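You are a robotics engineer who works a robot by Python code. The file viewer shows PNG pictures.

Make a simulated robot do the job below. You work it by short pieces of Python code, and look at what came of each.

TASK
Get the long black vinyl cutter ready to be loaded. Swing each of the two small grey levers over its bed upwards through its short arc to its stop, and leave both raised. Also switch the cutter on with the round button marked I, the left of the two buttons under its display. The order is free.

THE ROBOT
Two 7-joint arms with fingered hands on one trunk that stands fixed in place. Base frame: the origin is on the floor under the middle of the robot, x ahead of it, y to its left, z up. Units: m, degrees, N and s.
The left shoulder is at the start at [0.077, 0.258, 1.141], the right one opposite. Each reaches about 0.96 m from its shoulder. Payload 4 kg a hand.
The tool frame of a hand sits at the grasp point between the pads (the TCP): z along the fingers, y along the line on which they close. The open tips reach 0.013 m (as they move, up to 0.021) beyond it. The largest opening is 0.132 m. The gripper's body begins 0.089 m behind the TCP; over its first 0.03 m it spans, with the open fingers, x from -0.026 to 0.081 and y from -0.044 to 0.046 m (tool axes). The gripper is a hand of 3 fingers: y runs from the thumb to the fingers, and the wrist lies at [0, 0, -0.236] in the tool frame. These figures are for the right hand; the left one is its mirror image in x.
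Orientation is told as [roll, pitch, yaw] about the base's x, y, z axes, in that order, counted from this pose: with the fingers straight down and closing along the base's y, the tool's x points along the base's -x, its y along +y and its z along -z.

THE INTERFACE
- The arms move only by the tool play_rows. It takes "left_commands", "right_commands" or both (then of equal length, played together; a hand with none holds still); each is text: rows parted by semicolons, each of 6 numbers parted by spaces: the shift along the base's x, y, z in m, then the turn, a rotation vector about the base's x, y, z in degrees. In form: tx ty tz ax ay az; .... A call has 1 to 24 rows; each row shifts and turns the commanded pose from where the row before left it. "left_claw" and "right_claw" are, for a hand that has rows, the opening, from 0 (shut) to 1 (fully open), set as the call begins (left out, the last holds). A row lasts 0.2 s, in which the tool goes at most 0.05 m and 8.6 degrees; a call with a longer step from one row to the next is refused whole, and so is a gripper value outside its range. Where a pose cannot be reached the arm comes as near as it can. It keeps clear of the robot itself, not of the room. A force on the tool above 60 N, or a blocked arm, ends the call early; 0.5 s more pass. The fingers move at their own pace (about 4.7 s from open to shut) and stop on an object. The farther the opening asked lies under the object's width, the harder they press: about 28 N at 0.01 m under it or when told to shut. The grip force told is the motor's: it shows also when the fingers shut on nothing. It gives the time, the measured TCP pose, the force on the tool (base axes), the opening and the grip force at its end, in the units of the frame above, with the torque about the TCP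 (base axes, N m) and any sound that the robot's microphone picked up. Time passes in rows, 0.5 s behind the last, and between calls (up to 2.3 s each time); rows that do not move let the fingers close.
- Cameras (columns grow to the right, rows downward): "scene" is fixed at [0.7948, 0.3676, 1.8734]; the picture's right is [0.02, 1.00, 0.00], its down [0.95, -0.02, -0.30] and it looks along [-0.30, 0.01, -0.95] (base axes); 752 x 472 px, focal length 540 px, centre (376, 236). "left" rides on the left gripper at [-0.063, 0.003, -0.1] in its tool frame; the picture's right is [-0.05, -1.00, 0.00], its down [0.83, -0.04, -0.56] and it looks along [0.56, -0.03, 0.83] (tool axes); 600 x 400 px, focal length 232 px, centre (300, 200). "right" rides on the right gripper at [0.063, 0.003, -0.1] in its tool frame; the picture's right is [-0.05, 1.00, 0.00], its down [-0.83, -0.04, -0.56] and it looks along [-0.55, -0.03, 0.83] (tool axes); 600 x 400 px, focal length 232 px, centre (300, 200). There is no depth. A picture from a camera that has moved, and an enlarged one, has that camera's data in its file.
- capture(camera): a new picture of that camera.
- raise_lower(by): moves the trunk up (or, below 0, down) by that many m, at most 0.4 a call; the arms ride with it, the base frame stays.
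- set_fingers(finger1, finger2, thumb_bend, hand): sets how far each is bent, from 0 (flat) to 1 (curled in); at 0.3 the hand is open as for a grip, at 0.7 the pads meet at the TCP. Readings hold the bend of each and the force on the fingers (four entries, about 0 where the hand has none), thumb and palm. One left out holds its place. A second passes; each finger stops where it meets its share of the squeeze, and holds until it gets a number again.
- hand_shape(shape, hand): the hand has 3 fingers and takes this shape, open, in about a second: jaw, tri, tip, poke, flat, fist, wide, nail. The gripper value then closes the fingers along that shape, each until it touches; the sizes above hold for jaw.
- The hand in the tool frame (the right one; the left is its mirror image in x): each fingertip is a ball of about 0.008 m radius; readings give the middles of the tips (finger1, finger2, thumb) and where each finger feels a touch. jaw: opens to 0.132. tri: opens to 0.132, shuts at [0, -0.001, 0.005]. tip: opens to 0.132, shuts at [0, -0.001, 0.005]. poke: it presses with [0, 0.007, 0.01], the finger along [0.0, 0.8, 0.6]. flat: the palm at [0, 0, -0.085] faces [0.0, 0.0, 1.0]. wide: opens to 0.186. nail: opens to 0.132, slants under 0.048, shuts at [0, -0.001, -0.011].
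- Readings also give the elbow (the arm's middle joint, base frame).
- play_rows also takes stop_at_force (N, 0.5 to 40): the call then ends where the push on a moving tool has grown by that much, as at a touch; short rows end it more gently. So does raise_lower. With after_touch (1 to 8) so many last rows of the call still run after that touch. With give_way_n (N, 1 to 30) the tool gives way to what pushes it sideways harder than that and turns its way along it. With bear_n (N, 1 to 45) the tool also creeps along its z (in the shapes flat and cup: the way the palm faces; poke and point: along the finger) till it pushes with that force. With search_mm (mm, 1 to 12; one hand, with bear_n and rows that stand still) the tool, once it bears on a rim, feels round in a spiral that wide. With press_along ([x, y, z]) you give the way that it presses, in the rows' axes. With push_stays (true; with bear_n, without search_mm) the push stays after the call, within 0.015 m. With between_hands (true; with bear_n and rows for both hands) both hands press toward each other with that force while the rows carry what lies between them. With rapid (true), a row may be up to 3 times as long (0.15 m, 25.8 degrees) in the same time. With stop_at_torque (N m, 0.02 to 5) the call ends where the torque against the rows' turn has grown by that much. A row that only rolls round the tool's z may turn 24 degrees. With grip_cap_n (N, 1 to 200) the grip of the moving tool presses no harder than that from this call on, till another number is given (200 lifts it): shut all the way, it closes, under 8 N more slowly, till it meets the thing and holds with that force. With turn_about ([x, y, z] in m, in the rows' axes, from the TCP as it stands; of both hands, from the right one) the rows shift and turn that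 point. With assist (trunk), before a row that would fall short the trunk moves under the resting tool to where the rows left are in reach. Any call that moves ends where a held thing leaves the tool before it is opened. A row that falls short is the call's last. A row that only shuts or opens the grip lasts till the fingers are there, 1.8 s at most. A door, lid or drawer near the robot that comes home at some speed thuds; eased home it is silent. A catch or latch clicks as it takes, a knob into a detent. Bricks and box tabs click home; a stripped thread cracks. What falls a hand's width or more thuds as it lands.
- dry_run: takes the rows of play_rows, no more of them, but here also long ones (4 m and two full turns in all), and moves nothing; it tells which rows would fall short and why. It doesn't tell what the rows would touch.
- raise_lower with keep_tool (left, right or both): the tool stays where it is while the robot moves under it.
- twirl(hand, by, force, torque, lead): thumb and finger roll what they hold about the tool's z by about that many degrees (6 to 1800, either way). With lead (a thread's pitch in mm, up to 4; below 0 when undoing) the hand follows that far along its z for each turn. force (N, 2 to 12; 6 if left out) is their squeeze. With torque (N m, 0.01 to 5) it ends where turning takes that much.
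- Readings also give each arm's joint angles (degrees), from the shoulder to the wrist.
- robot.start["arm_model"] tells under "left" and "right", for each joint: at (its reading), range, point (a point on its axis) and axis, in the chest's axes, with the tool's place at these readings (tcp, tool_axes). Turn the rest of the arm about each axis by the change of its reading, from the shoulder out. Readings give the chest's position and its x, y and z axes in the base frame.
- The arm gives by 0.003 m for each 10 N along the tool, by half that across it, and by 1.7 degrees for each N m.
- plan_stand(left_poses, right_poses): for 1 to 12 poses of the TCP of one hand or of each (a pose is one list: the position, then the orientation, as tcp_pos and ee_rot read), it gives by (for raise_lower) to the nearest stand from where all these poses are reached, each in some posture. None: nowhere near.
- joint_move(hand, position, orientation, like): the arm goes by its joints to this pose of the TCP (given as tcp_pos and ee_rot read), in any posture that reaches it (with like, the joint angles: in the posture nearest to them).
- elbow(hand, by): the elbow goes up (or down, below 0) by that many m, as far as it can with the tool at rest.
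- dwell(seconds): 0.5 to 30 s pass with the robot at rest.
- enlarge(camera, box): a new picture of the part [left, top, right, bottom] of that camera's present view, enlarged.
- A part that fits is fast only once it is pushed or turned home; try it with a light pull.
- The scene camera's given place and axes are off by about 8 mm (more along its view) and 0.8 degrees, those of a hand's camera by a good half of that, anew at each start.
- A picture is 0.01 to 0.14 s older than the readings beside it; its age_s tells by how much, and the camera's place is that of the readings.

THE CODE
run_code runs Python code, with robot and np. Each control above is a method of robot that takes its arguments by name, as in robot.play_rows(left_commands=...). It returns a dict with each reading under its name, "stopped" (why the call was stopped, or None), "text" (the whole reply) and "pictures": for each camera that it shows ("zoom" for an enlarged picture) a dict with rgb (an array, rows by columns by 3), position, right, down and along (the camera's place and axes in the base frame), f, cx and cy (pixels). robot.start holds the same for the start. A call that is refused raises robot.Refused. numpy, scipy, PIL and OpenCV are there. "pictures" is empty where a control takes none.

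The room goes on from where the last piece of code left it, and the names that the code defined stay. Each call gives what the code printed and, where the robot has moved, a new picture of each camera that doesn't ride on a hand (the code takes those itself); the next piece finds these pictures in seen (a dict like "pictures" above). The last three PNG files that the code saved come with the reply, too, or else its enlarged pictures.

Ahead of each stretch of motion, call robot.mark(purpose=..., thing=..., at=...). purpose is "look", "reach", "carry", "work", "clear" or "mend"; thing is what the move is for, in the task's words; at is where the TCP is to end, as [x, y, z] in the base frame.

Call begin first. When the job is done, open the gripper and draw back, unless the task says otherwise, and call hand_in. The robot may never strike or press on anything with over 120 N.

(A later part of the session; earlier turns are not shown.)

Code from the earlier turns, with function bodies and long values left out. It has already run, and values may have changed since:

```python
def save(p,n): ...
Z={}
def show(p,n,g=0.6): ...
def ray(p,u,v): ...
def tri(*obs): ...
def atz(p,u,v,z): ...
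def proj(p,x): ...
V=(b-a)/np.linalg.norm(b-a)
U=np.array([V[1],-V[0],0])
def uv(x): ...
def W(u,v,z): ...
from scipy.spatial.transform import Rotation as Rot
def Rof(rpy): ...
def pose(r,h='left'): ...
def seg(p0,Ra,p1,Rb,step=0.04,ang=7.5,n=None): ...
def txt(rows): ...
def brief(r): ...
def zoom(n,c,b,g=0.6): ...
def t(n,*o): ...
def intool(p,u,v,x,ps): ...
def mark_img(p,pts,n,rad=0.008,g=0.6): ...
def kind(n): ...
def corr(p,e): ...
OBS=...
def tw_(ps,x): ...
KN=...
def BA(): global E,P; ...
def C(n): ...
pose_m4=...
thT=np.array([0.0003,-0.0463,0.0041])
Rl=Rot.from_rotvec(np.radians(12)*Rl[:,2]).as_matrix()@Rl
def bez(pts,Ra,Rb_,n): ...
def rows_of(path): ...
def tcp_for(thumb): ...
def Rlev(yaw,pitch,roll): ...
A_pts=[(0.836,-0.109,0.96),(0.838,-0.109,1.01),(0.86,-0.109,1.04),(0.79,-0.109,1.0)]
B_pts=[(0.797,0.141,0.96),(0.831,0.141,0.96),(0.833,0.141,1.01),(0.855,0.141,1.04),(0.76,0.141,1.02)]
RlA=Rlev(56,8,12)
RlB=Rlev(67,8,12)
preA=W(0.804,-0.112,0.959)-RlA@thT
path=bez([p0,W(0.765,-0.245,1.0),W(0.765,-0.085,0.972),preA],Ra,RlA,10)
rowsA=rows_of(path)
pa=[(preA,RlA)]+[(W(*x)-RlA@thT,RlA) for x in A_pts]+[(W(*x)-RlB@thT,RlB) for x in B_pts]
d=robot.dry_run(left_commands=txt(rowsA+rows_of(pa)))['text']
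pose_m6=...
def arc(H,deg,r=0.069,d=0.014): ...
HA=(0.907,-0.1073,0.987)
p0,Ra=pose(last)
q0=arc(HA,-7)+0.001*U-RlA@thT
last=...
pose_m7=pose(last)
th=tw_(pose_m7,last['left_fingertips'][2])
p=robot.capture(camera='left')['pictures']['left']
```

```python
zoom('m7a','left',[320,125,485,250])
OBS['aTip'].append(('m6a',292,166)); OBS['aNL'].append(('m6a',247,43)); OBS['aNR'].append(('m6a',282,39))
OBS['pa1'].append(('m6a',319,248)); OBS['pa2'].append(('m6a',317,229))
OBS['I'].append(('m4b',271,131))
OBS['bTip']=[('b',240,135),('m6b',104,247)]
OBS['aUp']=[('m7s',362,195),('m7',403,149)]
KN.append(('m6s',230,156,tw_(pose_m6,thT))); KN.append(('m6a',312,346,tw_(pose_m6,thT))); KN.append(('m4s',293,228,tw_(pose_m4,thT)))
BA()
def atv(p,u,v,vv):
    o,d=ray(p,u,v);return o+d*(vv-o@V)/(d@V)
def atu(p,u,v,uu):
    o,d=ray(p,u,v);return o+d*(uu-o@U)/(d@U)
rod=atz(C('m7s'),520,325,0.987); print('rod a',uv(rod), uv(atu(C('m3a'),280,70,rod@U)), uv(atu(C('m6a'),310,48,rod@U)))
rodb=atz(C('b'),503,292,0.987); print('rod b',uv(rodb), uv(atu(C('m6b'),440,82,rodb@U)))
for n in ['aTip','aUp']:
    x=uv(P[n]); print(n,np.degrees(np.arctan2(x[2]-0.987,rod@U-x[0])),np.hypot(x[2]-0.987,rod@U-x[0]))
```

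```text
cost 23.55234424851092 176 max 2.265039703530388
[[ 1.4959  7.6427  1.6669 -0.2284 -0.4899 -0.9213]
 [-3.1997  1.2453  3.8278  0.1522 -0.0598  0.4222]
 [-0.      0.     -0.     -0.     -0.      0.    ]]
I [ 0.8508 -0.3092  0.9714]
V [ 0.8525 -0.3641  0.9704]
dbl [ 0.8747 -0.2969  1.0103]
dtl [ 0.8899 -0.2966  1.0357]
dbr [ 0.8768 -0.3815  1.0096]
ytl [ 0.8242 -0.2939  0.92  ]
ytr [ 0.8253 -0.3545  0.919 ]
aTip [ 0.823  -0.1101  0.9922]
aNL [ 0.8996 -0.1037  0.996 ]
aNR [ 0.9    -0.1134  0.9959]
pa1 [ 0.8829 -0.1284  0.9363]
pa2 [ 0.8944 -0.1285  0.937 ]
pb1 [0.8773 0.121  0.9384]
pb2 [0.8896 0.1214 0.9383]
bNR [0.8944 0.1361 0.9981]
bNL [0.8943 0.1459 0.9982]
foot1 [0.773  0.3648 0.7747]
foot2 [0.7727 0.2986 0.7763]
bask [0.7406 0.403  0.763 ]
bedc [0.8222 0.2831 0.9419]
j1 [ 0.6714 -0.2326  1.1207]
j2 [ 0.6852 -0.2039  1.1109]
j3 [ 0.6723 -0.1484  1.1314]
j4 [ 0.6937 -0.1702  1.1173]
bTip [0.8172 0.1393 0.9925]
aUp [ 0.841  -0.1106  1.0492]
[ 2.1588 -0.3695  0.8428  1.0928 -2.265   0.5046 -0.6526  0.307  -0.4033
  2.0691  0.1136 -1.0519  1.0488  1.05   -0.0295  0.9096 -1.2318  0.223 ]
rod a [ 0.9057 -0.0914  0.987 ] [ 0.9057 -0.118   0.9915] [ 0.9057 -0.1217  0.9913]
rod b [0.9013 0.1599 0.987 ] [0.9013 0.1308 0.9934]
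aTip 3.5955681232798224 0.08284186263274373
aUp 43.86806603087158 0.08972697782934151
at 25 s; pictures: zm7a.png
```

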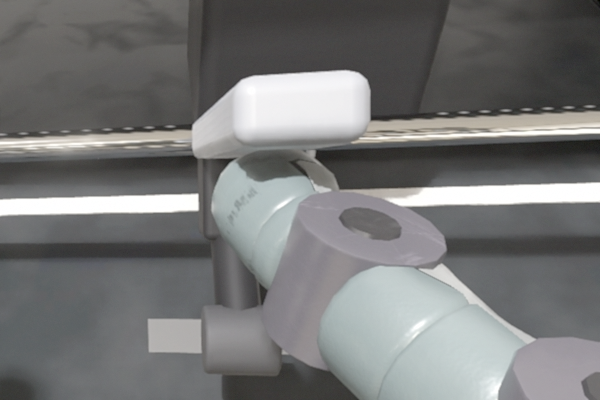

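```python
HB=(0.9015,0.1415,0.988)
p0,Ra=pose(last)
preB=W(0.800,0.137,0.961)-RlB@thT
path=bez([p0,W(0.775,-0.068,0.995),W(0.755,0.0,0.985),W(0.735,0.175,0.975),preB],Ra,RlB,12)
for q in path: print(uv(tw_(q,thT)),uv(tw_(q,[-0.012,0.044,0.0055])),uv(tw_(q,[0.012,0.044,0.0055])))
rows=rows_of(path); print(max(np.linalg.norm(r_[:3]) for r_ in rows))
pa=[(preB,RlB)]+[(arc(HB,g)-RlB@thT,RlB) for g in (-7,15,30,50)]
d=robot.dry_run(left_commands=txt(rows+rows_of(pa)))['text']; print(d)
if d.startswith('every'):
    robot.mark(purpose='reach',thing='left grey lever',at=(arc(HB,-7)-RlB@thT).tolist())
    last=robot.play_rows(left_commands=txt(rows)); brief(last)
    p=robot.capture(camera='left')['pictures']['left']; Z['m8']=p; pose_m8=pose(last)
    th=tw_(pose_m8,last['left_fingertips'][2]); print('thumb',uv(th))
    mark_img(C('m8'),[th,P['bTip']],'l.png')
    zoom('m8s','scene',[490,160,630,275]); mark_img(C('m8s'),[th,P['bTip']],'zm8s.png')
    zoom('m8a','scene',[410,280,530,375])
```

```text
[ 0.846  -0.1101  1.0192] [ 0.8339 -0.0252  1.05  ] [ 0.8295 -0.0209  1.0268]
[ 0.8349 -0.1092  1.0124] [ 0.8219 -0.0244  1.0432] [ 0.8175 -0.0201  1.02  ]
[ 0.8217 -0.1043  1.0045] [ 0.8077 -0.0197  1.0352] [ 0.8031 -0.0155  1.012 ]
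[ 0.8083 -0.0929  0.9963] [ 0.7928 -0.0085  1.027 ] [ 0.7883 -0.0044  1.0038]
[ 0.7958 -0.0731  0.9887] [0.7789 0.0111 1.0193] [0.7742 0.0151 0.9961]
[ 0.7853 -0.0444  0.982 ] [0.7668 0.0394 1.0126] [0.7621 0.0433 0.9894]
[ 0.7776 -0.0086  0.9764] [0.7573 0.0748 1.007 ] [0.7526 0.0787 0.9837]
[0.7733 0.0307 0.9718] [0.7513 0.1138 1.0023] [0.7465 0.1175 0.9791]
[0.7727 0.0687 0.9681] [0.7491 0.1513 0.9986] [0.7443 0.1549 0.9754]
[0.776  0.1003 0.9653] [0.7509 0.1825 0.9957] [0.7461 0.186  0.9725]
[0.7827 0.1222 0.9632] [0.7563 0.204  0.9936] [0.7514 0.2074 0.9703]
[0.7913 0.1337 0.9618] [0.7639 0.2151 0.9922] [0.759  0.2185 0.9689]
[0.8   0.137 0.961] [0.7717 0.2182 0.9913] [0.7668 0.2215 0.9681]
0.03964578852896872
every row is in reach
left fingertips at the last pose, as now bent (base frame): [[0.434, 0.728, 1.064], [0.428, 0.727, 1.041], [0.51, 0.691, 1.035]]
stopped None | tcp uvz [0.7805 0.1796 0.9732] rot [56.7, -76.0, 9.4] | F uvz [ 0.4937  0.0792 -0.5   ] T [-0.02, 0.05, 0.0]
clock: 27.8
left_gripper_width: 0.0737
left_bend: [0.48, 0.48, 0.48]
left_finger forces: [0.0, 0.1, 0.0, 0.0, 0.0, 0.0]
left_fingertips: [[-0.0125, 0.0444, 0.0055], [0.0121, 0.0441, 0.0054], [0.0001, -0.0459, 0.0046]]
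left_joint angles: [-4.5, 130.0, -19.6, 127.5, -154.8, 87.4, 39.9]
left_elbow: [0.1621, 0.5265, 1.3332]
left joints allow a turn about the tool's z of: [220.0, -140.0]
thumb [0.801  0.1395 0.9632]
l.png [390.8742 189.916 ] 15.307726789001508
l.png [400.6197 122.6539] 16.46053641688867
zm8s.png [293.7736 213.6646] 18.48033066402141
zm8s.png [342.8671 216.6383] 19.10662731951328
at 28 s; pictures: scene, l.png, zm8s.png, zm8a.png
```

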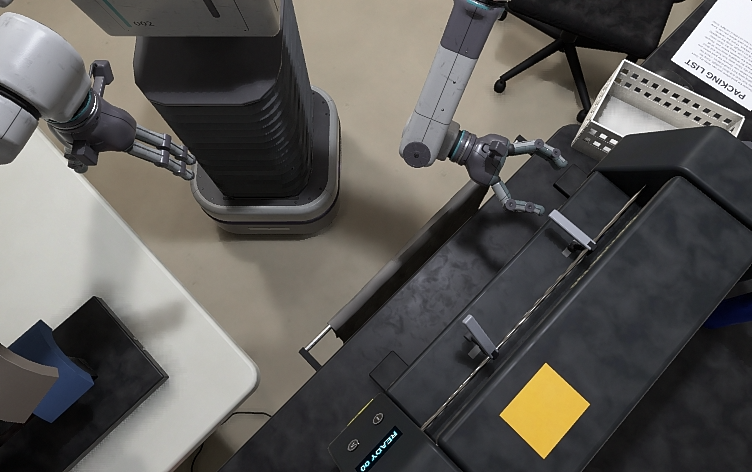

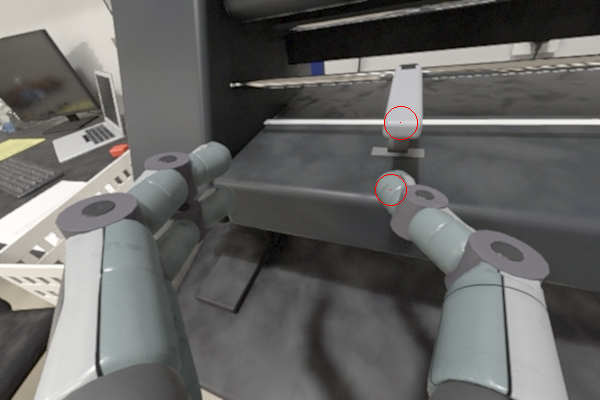

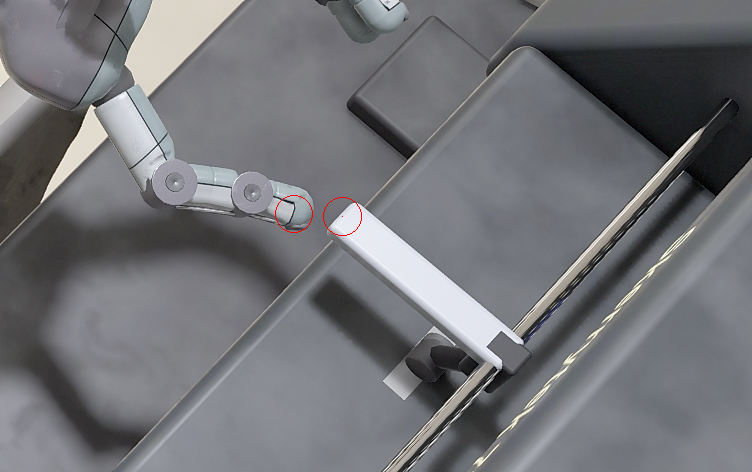

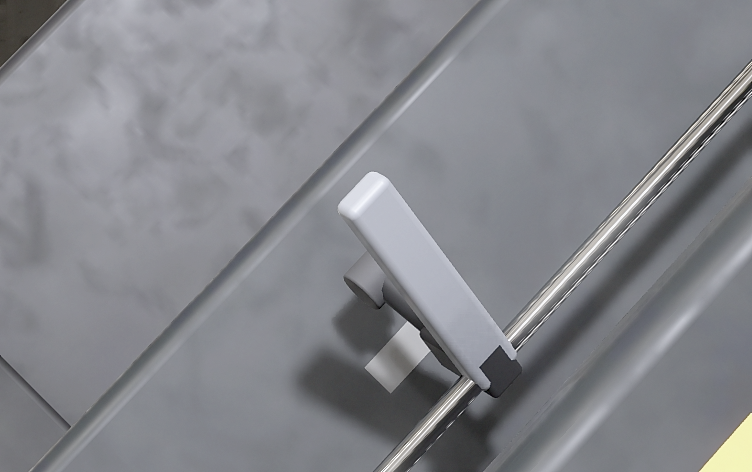

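```python
HB=(0.9015,0.1393,0.988)
q0=arc(HB,-7)-RlB@thT
last=robot.play_rows(left_commands=txt(seg(preB,RlB,q0,RlB,n=4))); brief(last)
print('thumb',uv(tw_(pose(last),last['left_fingertips'][2])))
if last['stopped'] is None and np.linalg.norm(last['left_ft_force'])<2.5:
    degs=list(np.linspace(-7,31,11)[1:])+list(31+2.0*np.arange(1,12))
    robot.mark(purpose='work',thing='left grey lever',at=(arc(HB,40)-RlB@thT).tolist())
    rows=rows_of([(q0,RlB)]+[(arc(HB,g)-RlB@thT,RlB) for g in degs])
    last=robot.play_rows(left_commands=txt(rows),stop_at_force=10); brief(last)
pose_m9=pose(last); th=tw_(pose_m9,last['left_fingertips'][2]); print('thumb',uv(th))
p=robot.capture(camera='left')['pictures']['left']; Z['m9']=p; show(p,'l.png')
zoom('m9s','scene',[525,190,625,270]); zoom('m9a','left',[320,125,485,250])
```

```text
stopped None | tcp uvz [0.8156 0.1796 0.9765] rot [56.6, -76.0, 9.5] | F uvz [ 0.1438 -0.139   0.5   ] T [0.07, 0.01, 0.01]
clock: 29.0
left_gripper_width: 0.0737
left_bend: [0.48, 0.48, 0.48]
left_finger forces: [0.1, 0.0, 0.0, 0.0, 0.0, 0.0]
left_fingertips: [[-0.0125, 0.0444, 0.0055], [0.0121, 0.0441, 0.0054], [0.0001, -0.0459, 0.0046]]
left_joint angles: [-5.8, 129.7, -18.7, 121.7, -154.6, 83.0, 37.8]
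left_elbow: [0.1679, 0.5258, 1.3276]
left joints allow a turn about the tool's z of: [220.0, -150.0]
thumb [0.8361 0.1395 0.9665]
stopped stopped in row 18 (left hand): the force on the tool changed by as much as was asked; the commanded pose now lies on the row's line, as far along as the tool got | tcp uvz [0.819  0.1791 1.032 ] rot [55.4, -75.2, 10.3] | F uvz [-1.9723 -0.4582 -2.1   ] T [-0.03, 0.14, -0.06]
clock: 33.1
left_gripper_width: 0.0734
left_bend: [0.48, 0.48, 0.48]
left_finger forces: [0.0, 0.1, 0.0, 0.0, 2.8, 0.1]
left_fingertips: [[-0.0125, 0.0444, 0.0055], [0.0121, 0.0441, 0.0054], [0.0001, -0.0459, 0.0046]]
left_touch: [-, -, [-0.0045, -0.0508, 0.0138]]
left_joint angles: [3.9, 136.1, -22.1, 123.1, -148.5, 76.7, 32.9]
left_elbow: [0.1426, 0.5018, 1.3688]
left joints allow a turn about the tool's z of: [210.0, -160.0]
stopped in row 18 (left hand): the force on the tool changed by as much as was asked; the commanded pose now lies on the row's line, as far along as the tool got
thumb [0.8391 0.1389 1.0216]
at 33 s; pictures: scene, l.png, zm9s.png, zm9a.png
```

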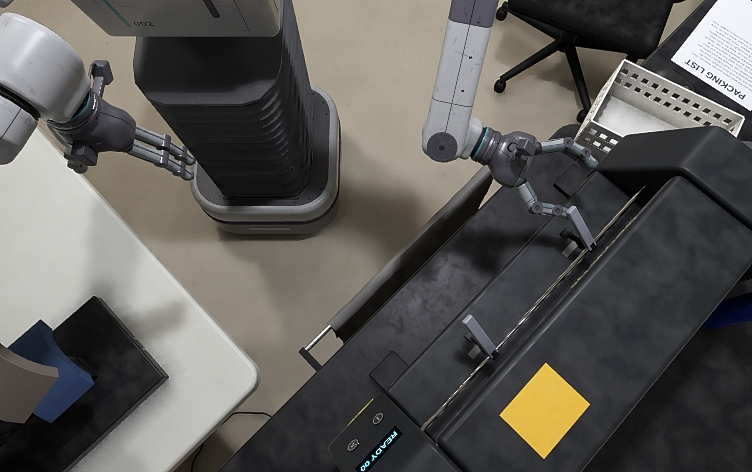

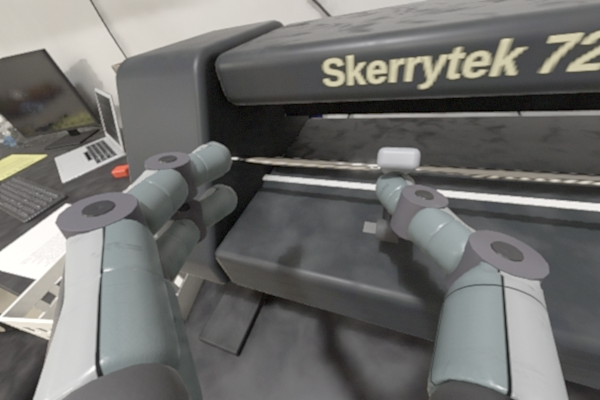

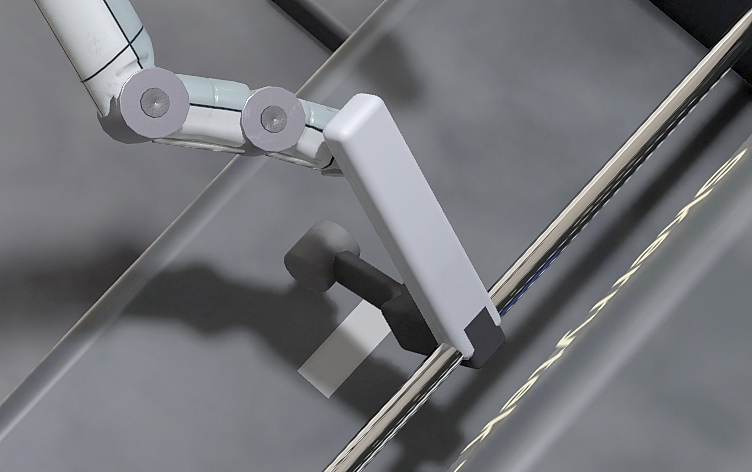

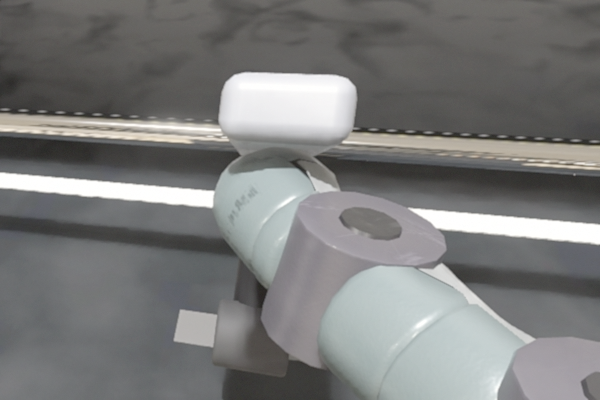

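```python
x,e=tri((C('m9s'),355,119),(C('m9a'),288,80)); x=uv(x); print(x,e,np.degrees(np.arctan2(x[2]-0.987,0.9005-x[0]))-3.7)
p0,Ra=pose(last)
end=W(0.715,0.13,1.015)
path=bez([p0,W(0.775,0.17,1.0),end],Ra,RlB,9)
rows=rows_of(path)
d=robot.dry_run(left_commands=txt(rows))['text']; print(d)
if d.startswith('every'):
    robot.mark(purpose='clear',thing='left grey lever',at=end.tolist())
    last=robot.play_rows(left_commands=txt(rows),left_claw=1.0); brief(last)
    p=robot.capture(camera='left')['pictures']['left']; show(p,'l.png')
    zoom('fb','scene',[525,190,625,270]); zoom('fa','scene',[410,280,530,375])
```

```text
[0.8373 0.1394 1.0469] [0.0006, 0.0006] 39.773134020063914
every row is in reach
left fingertips at the last pose, as now bent (base frame): [[0.389, 0.613, 1.036], [0.383, 0.612, 1.013], [0.467, 0.577, 1.007]]
stopped None | tcp uvz [0.7142 0.1309 1.018 ] rot [57.5, -76.6, 9.3] | F uvz [-0.568   0.1317 -0.5   ] T [0.02, -0.01, -0.02]
clock: 35.3
left_gripper_width: 0.1307
left_bend: [0.3, 0.3, 0.31]
left_finger forces: [0.1, 0.0, 0.1, 0.0, 0.1, 0.0]
left_fingertips: [[-0.0123, 0.0741, 0.0048], [0.0119, 0.0737, 0.0045], [0.0001, -0.0737, 0.0039]]
left_joint angles: [-0.9, 132.8, -10.1, 137.4, -144.9, 97.9, 37.4]
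left_elbow: [0.1575, 0.5115, 1.3544]
left joints allow a turn about the tool's z of: [220.0, -160.0]
at 35 s; pictures: scene, l.png, zfb.png, zfa.png
```

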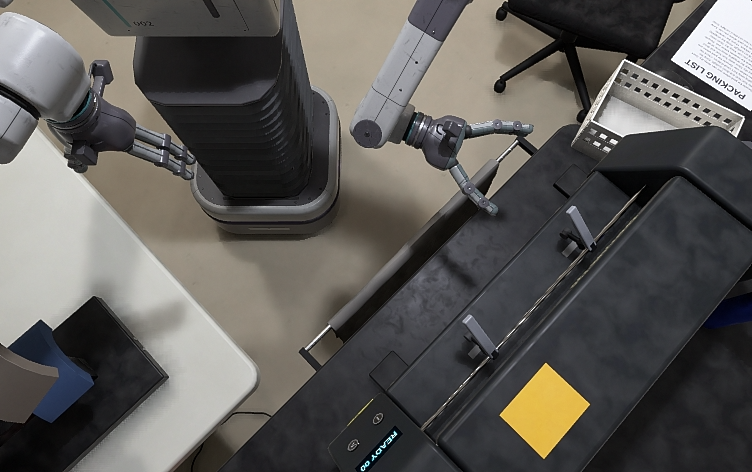

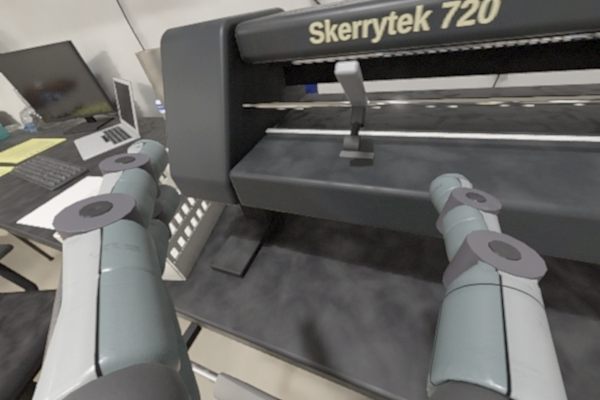

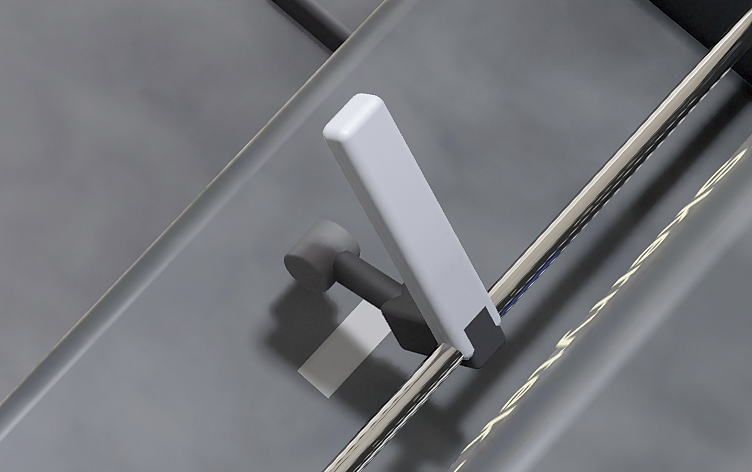

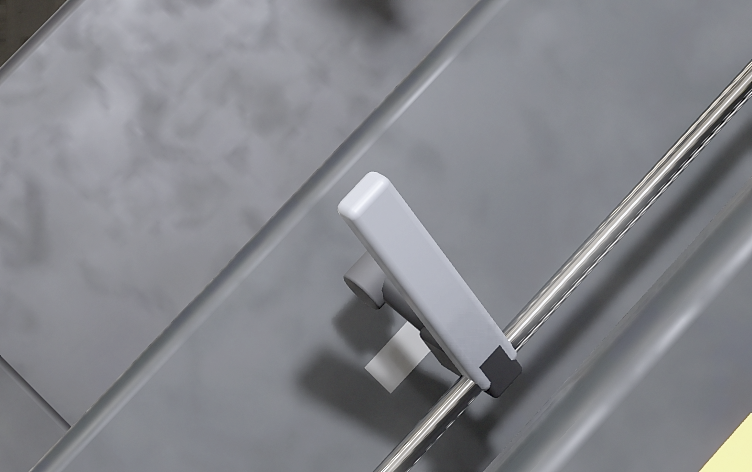

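Request:
hand_in()

```text
Handed in.
```

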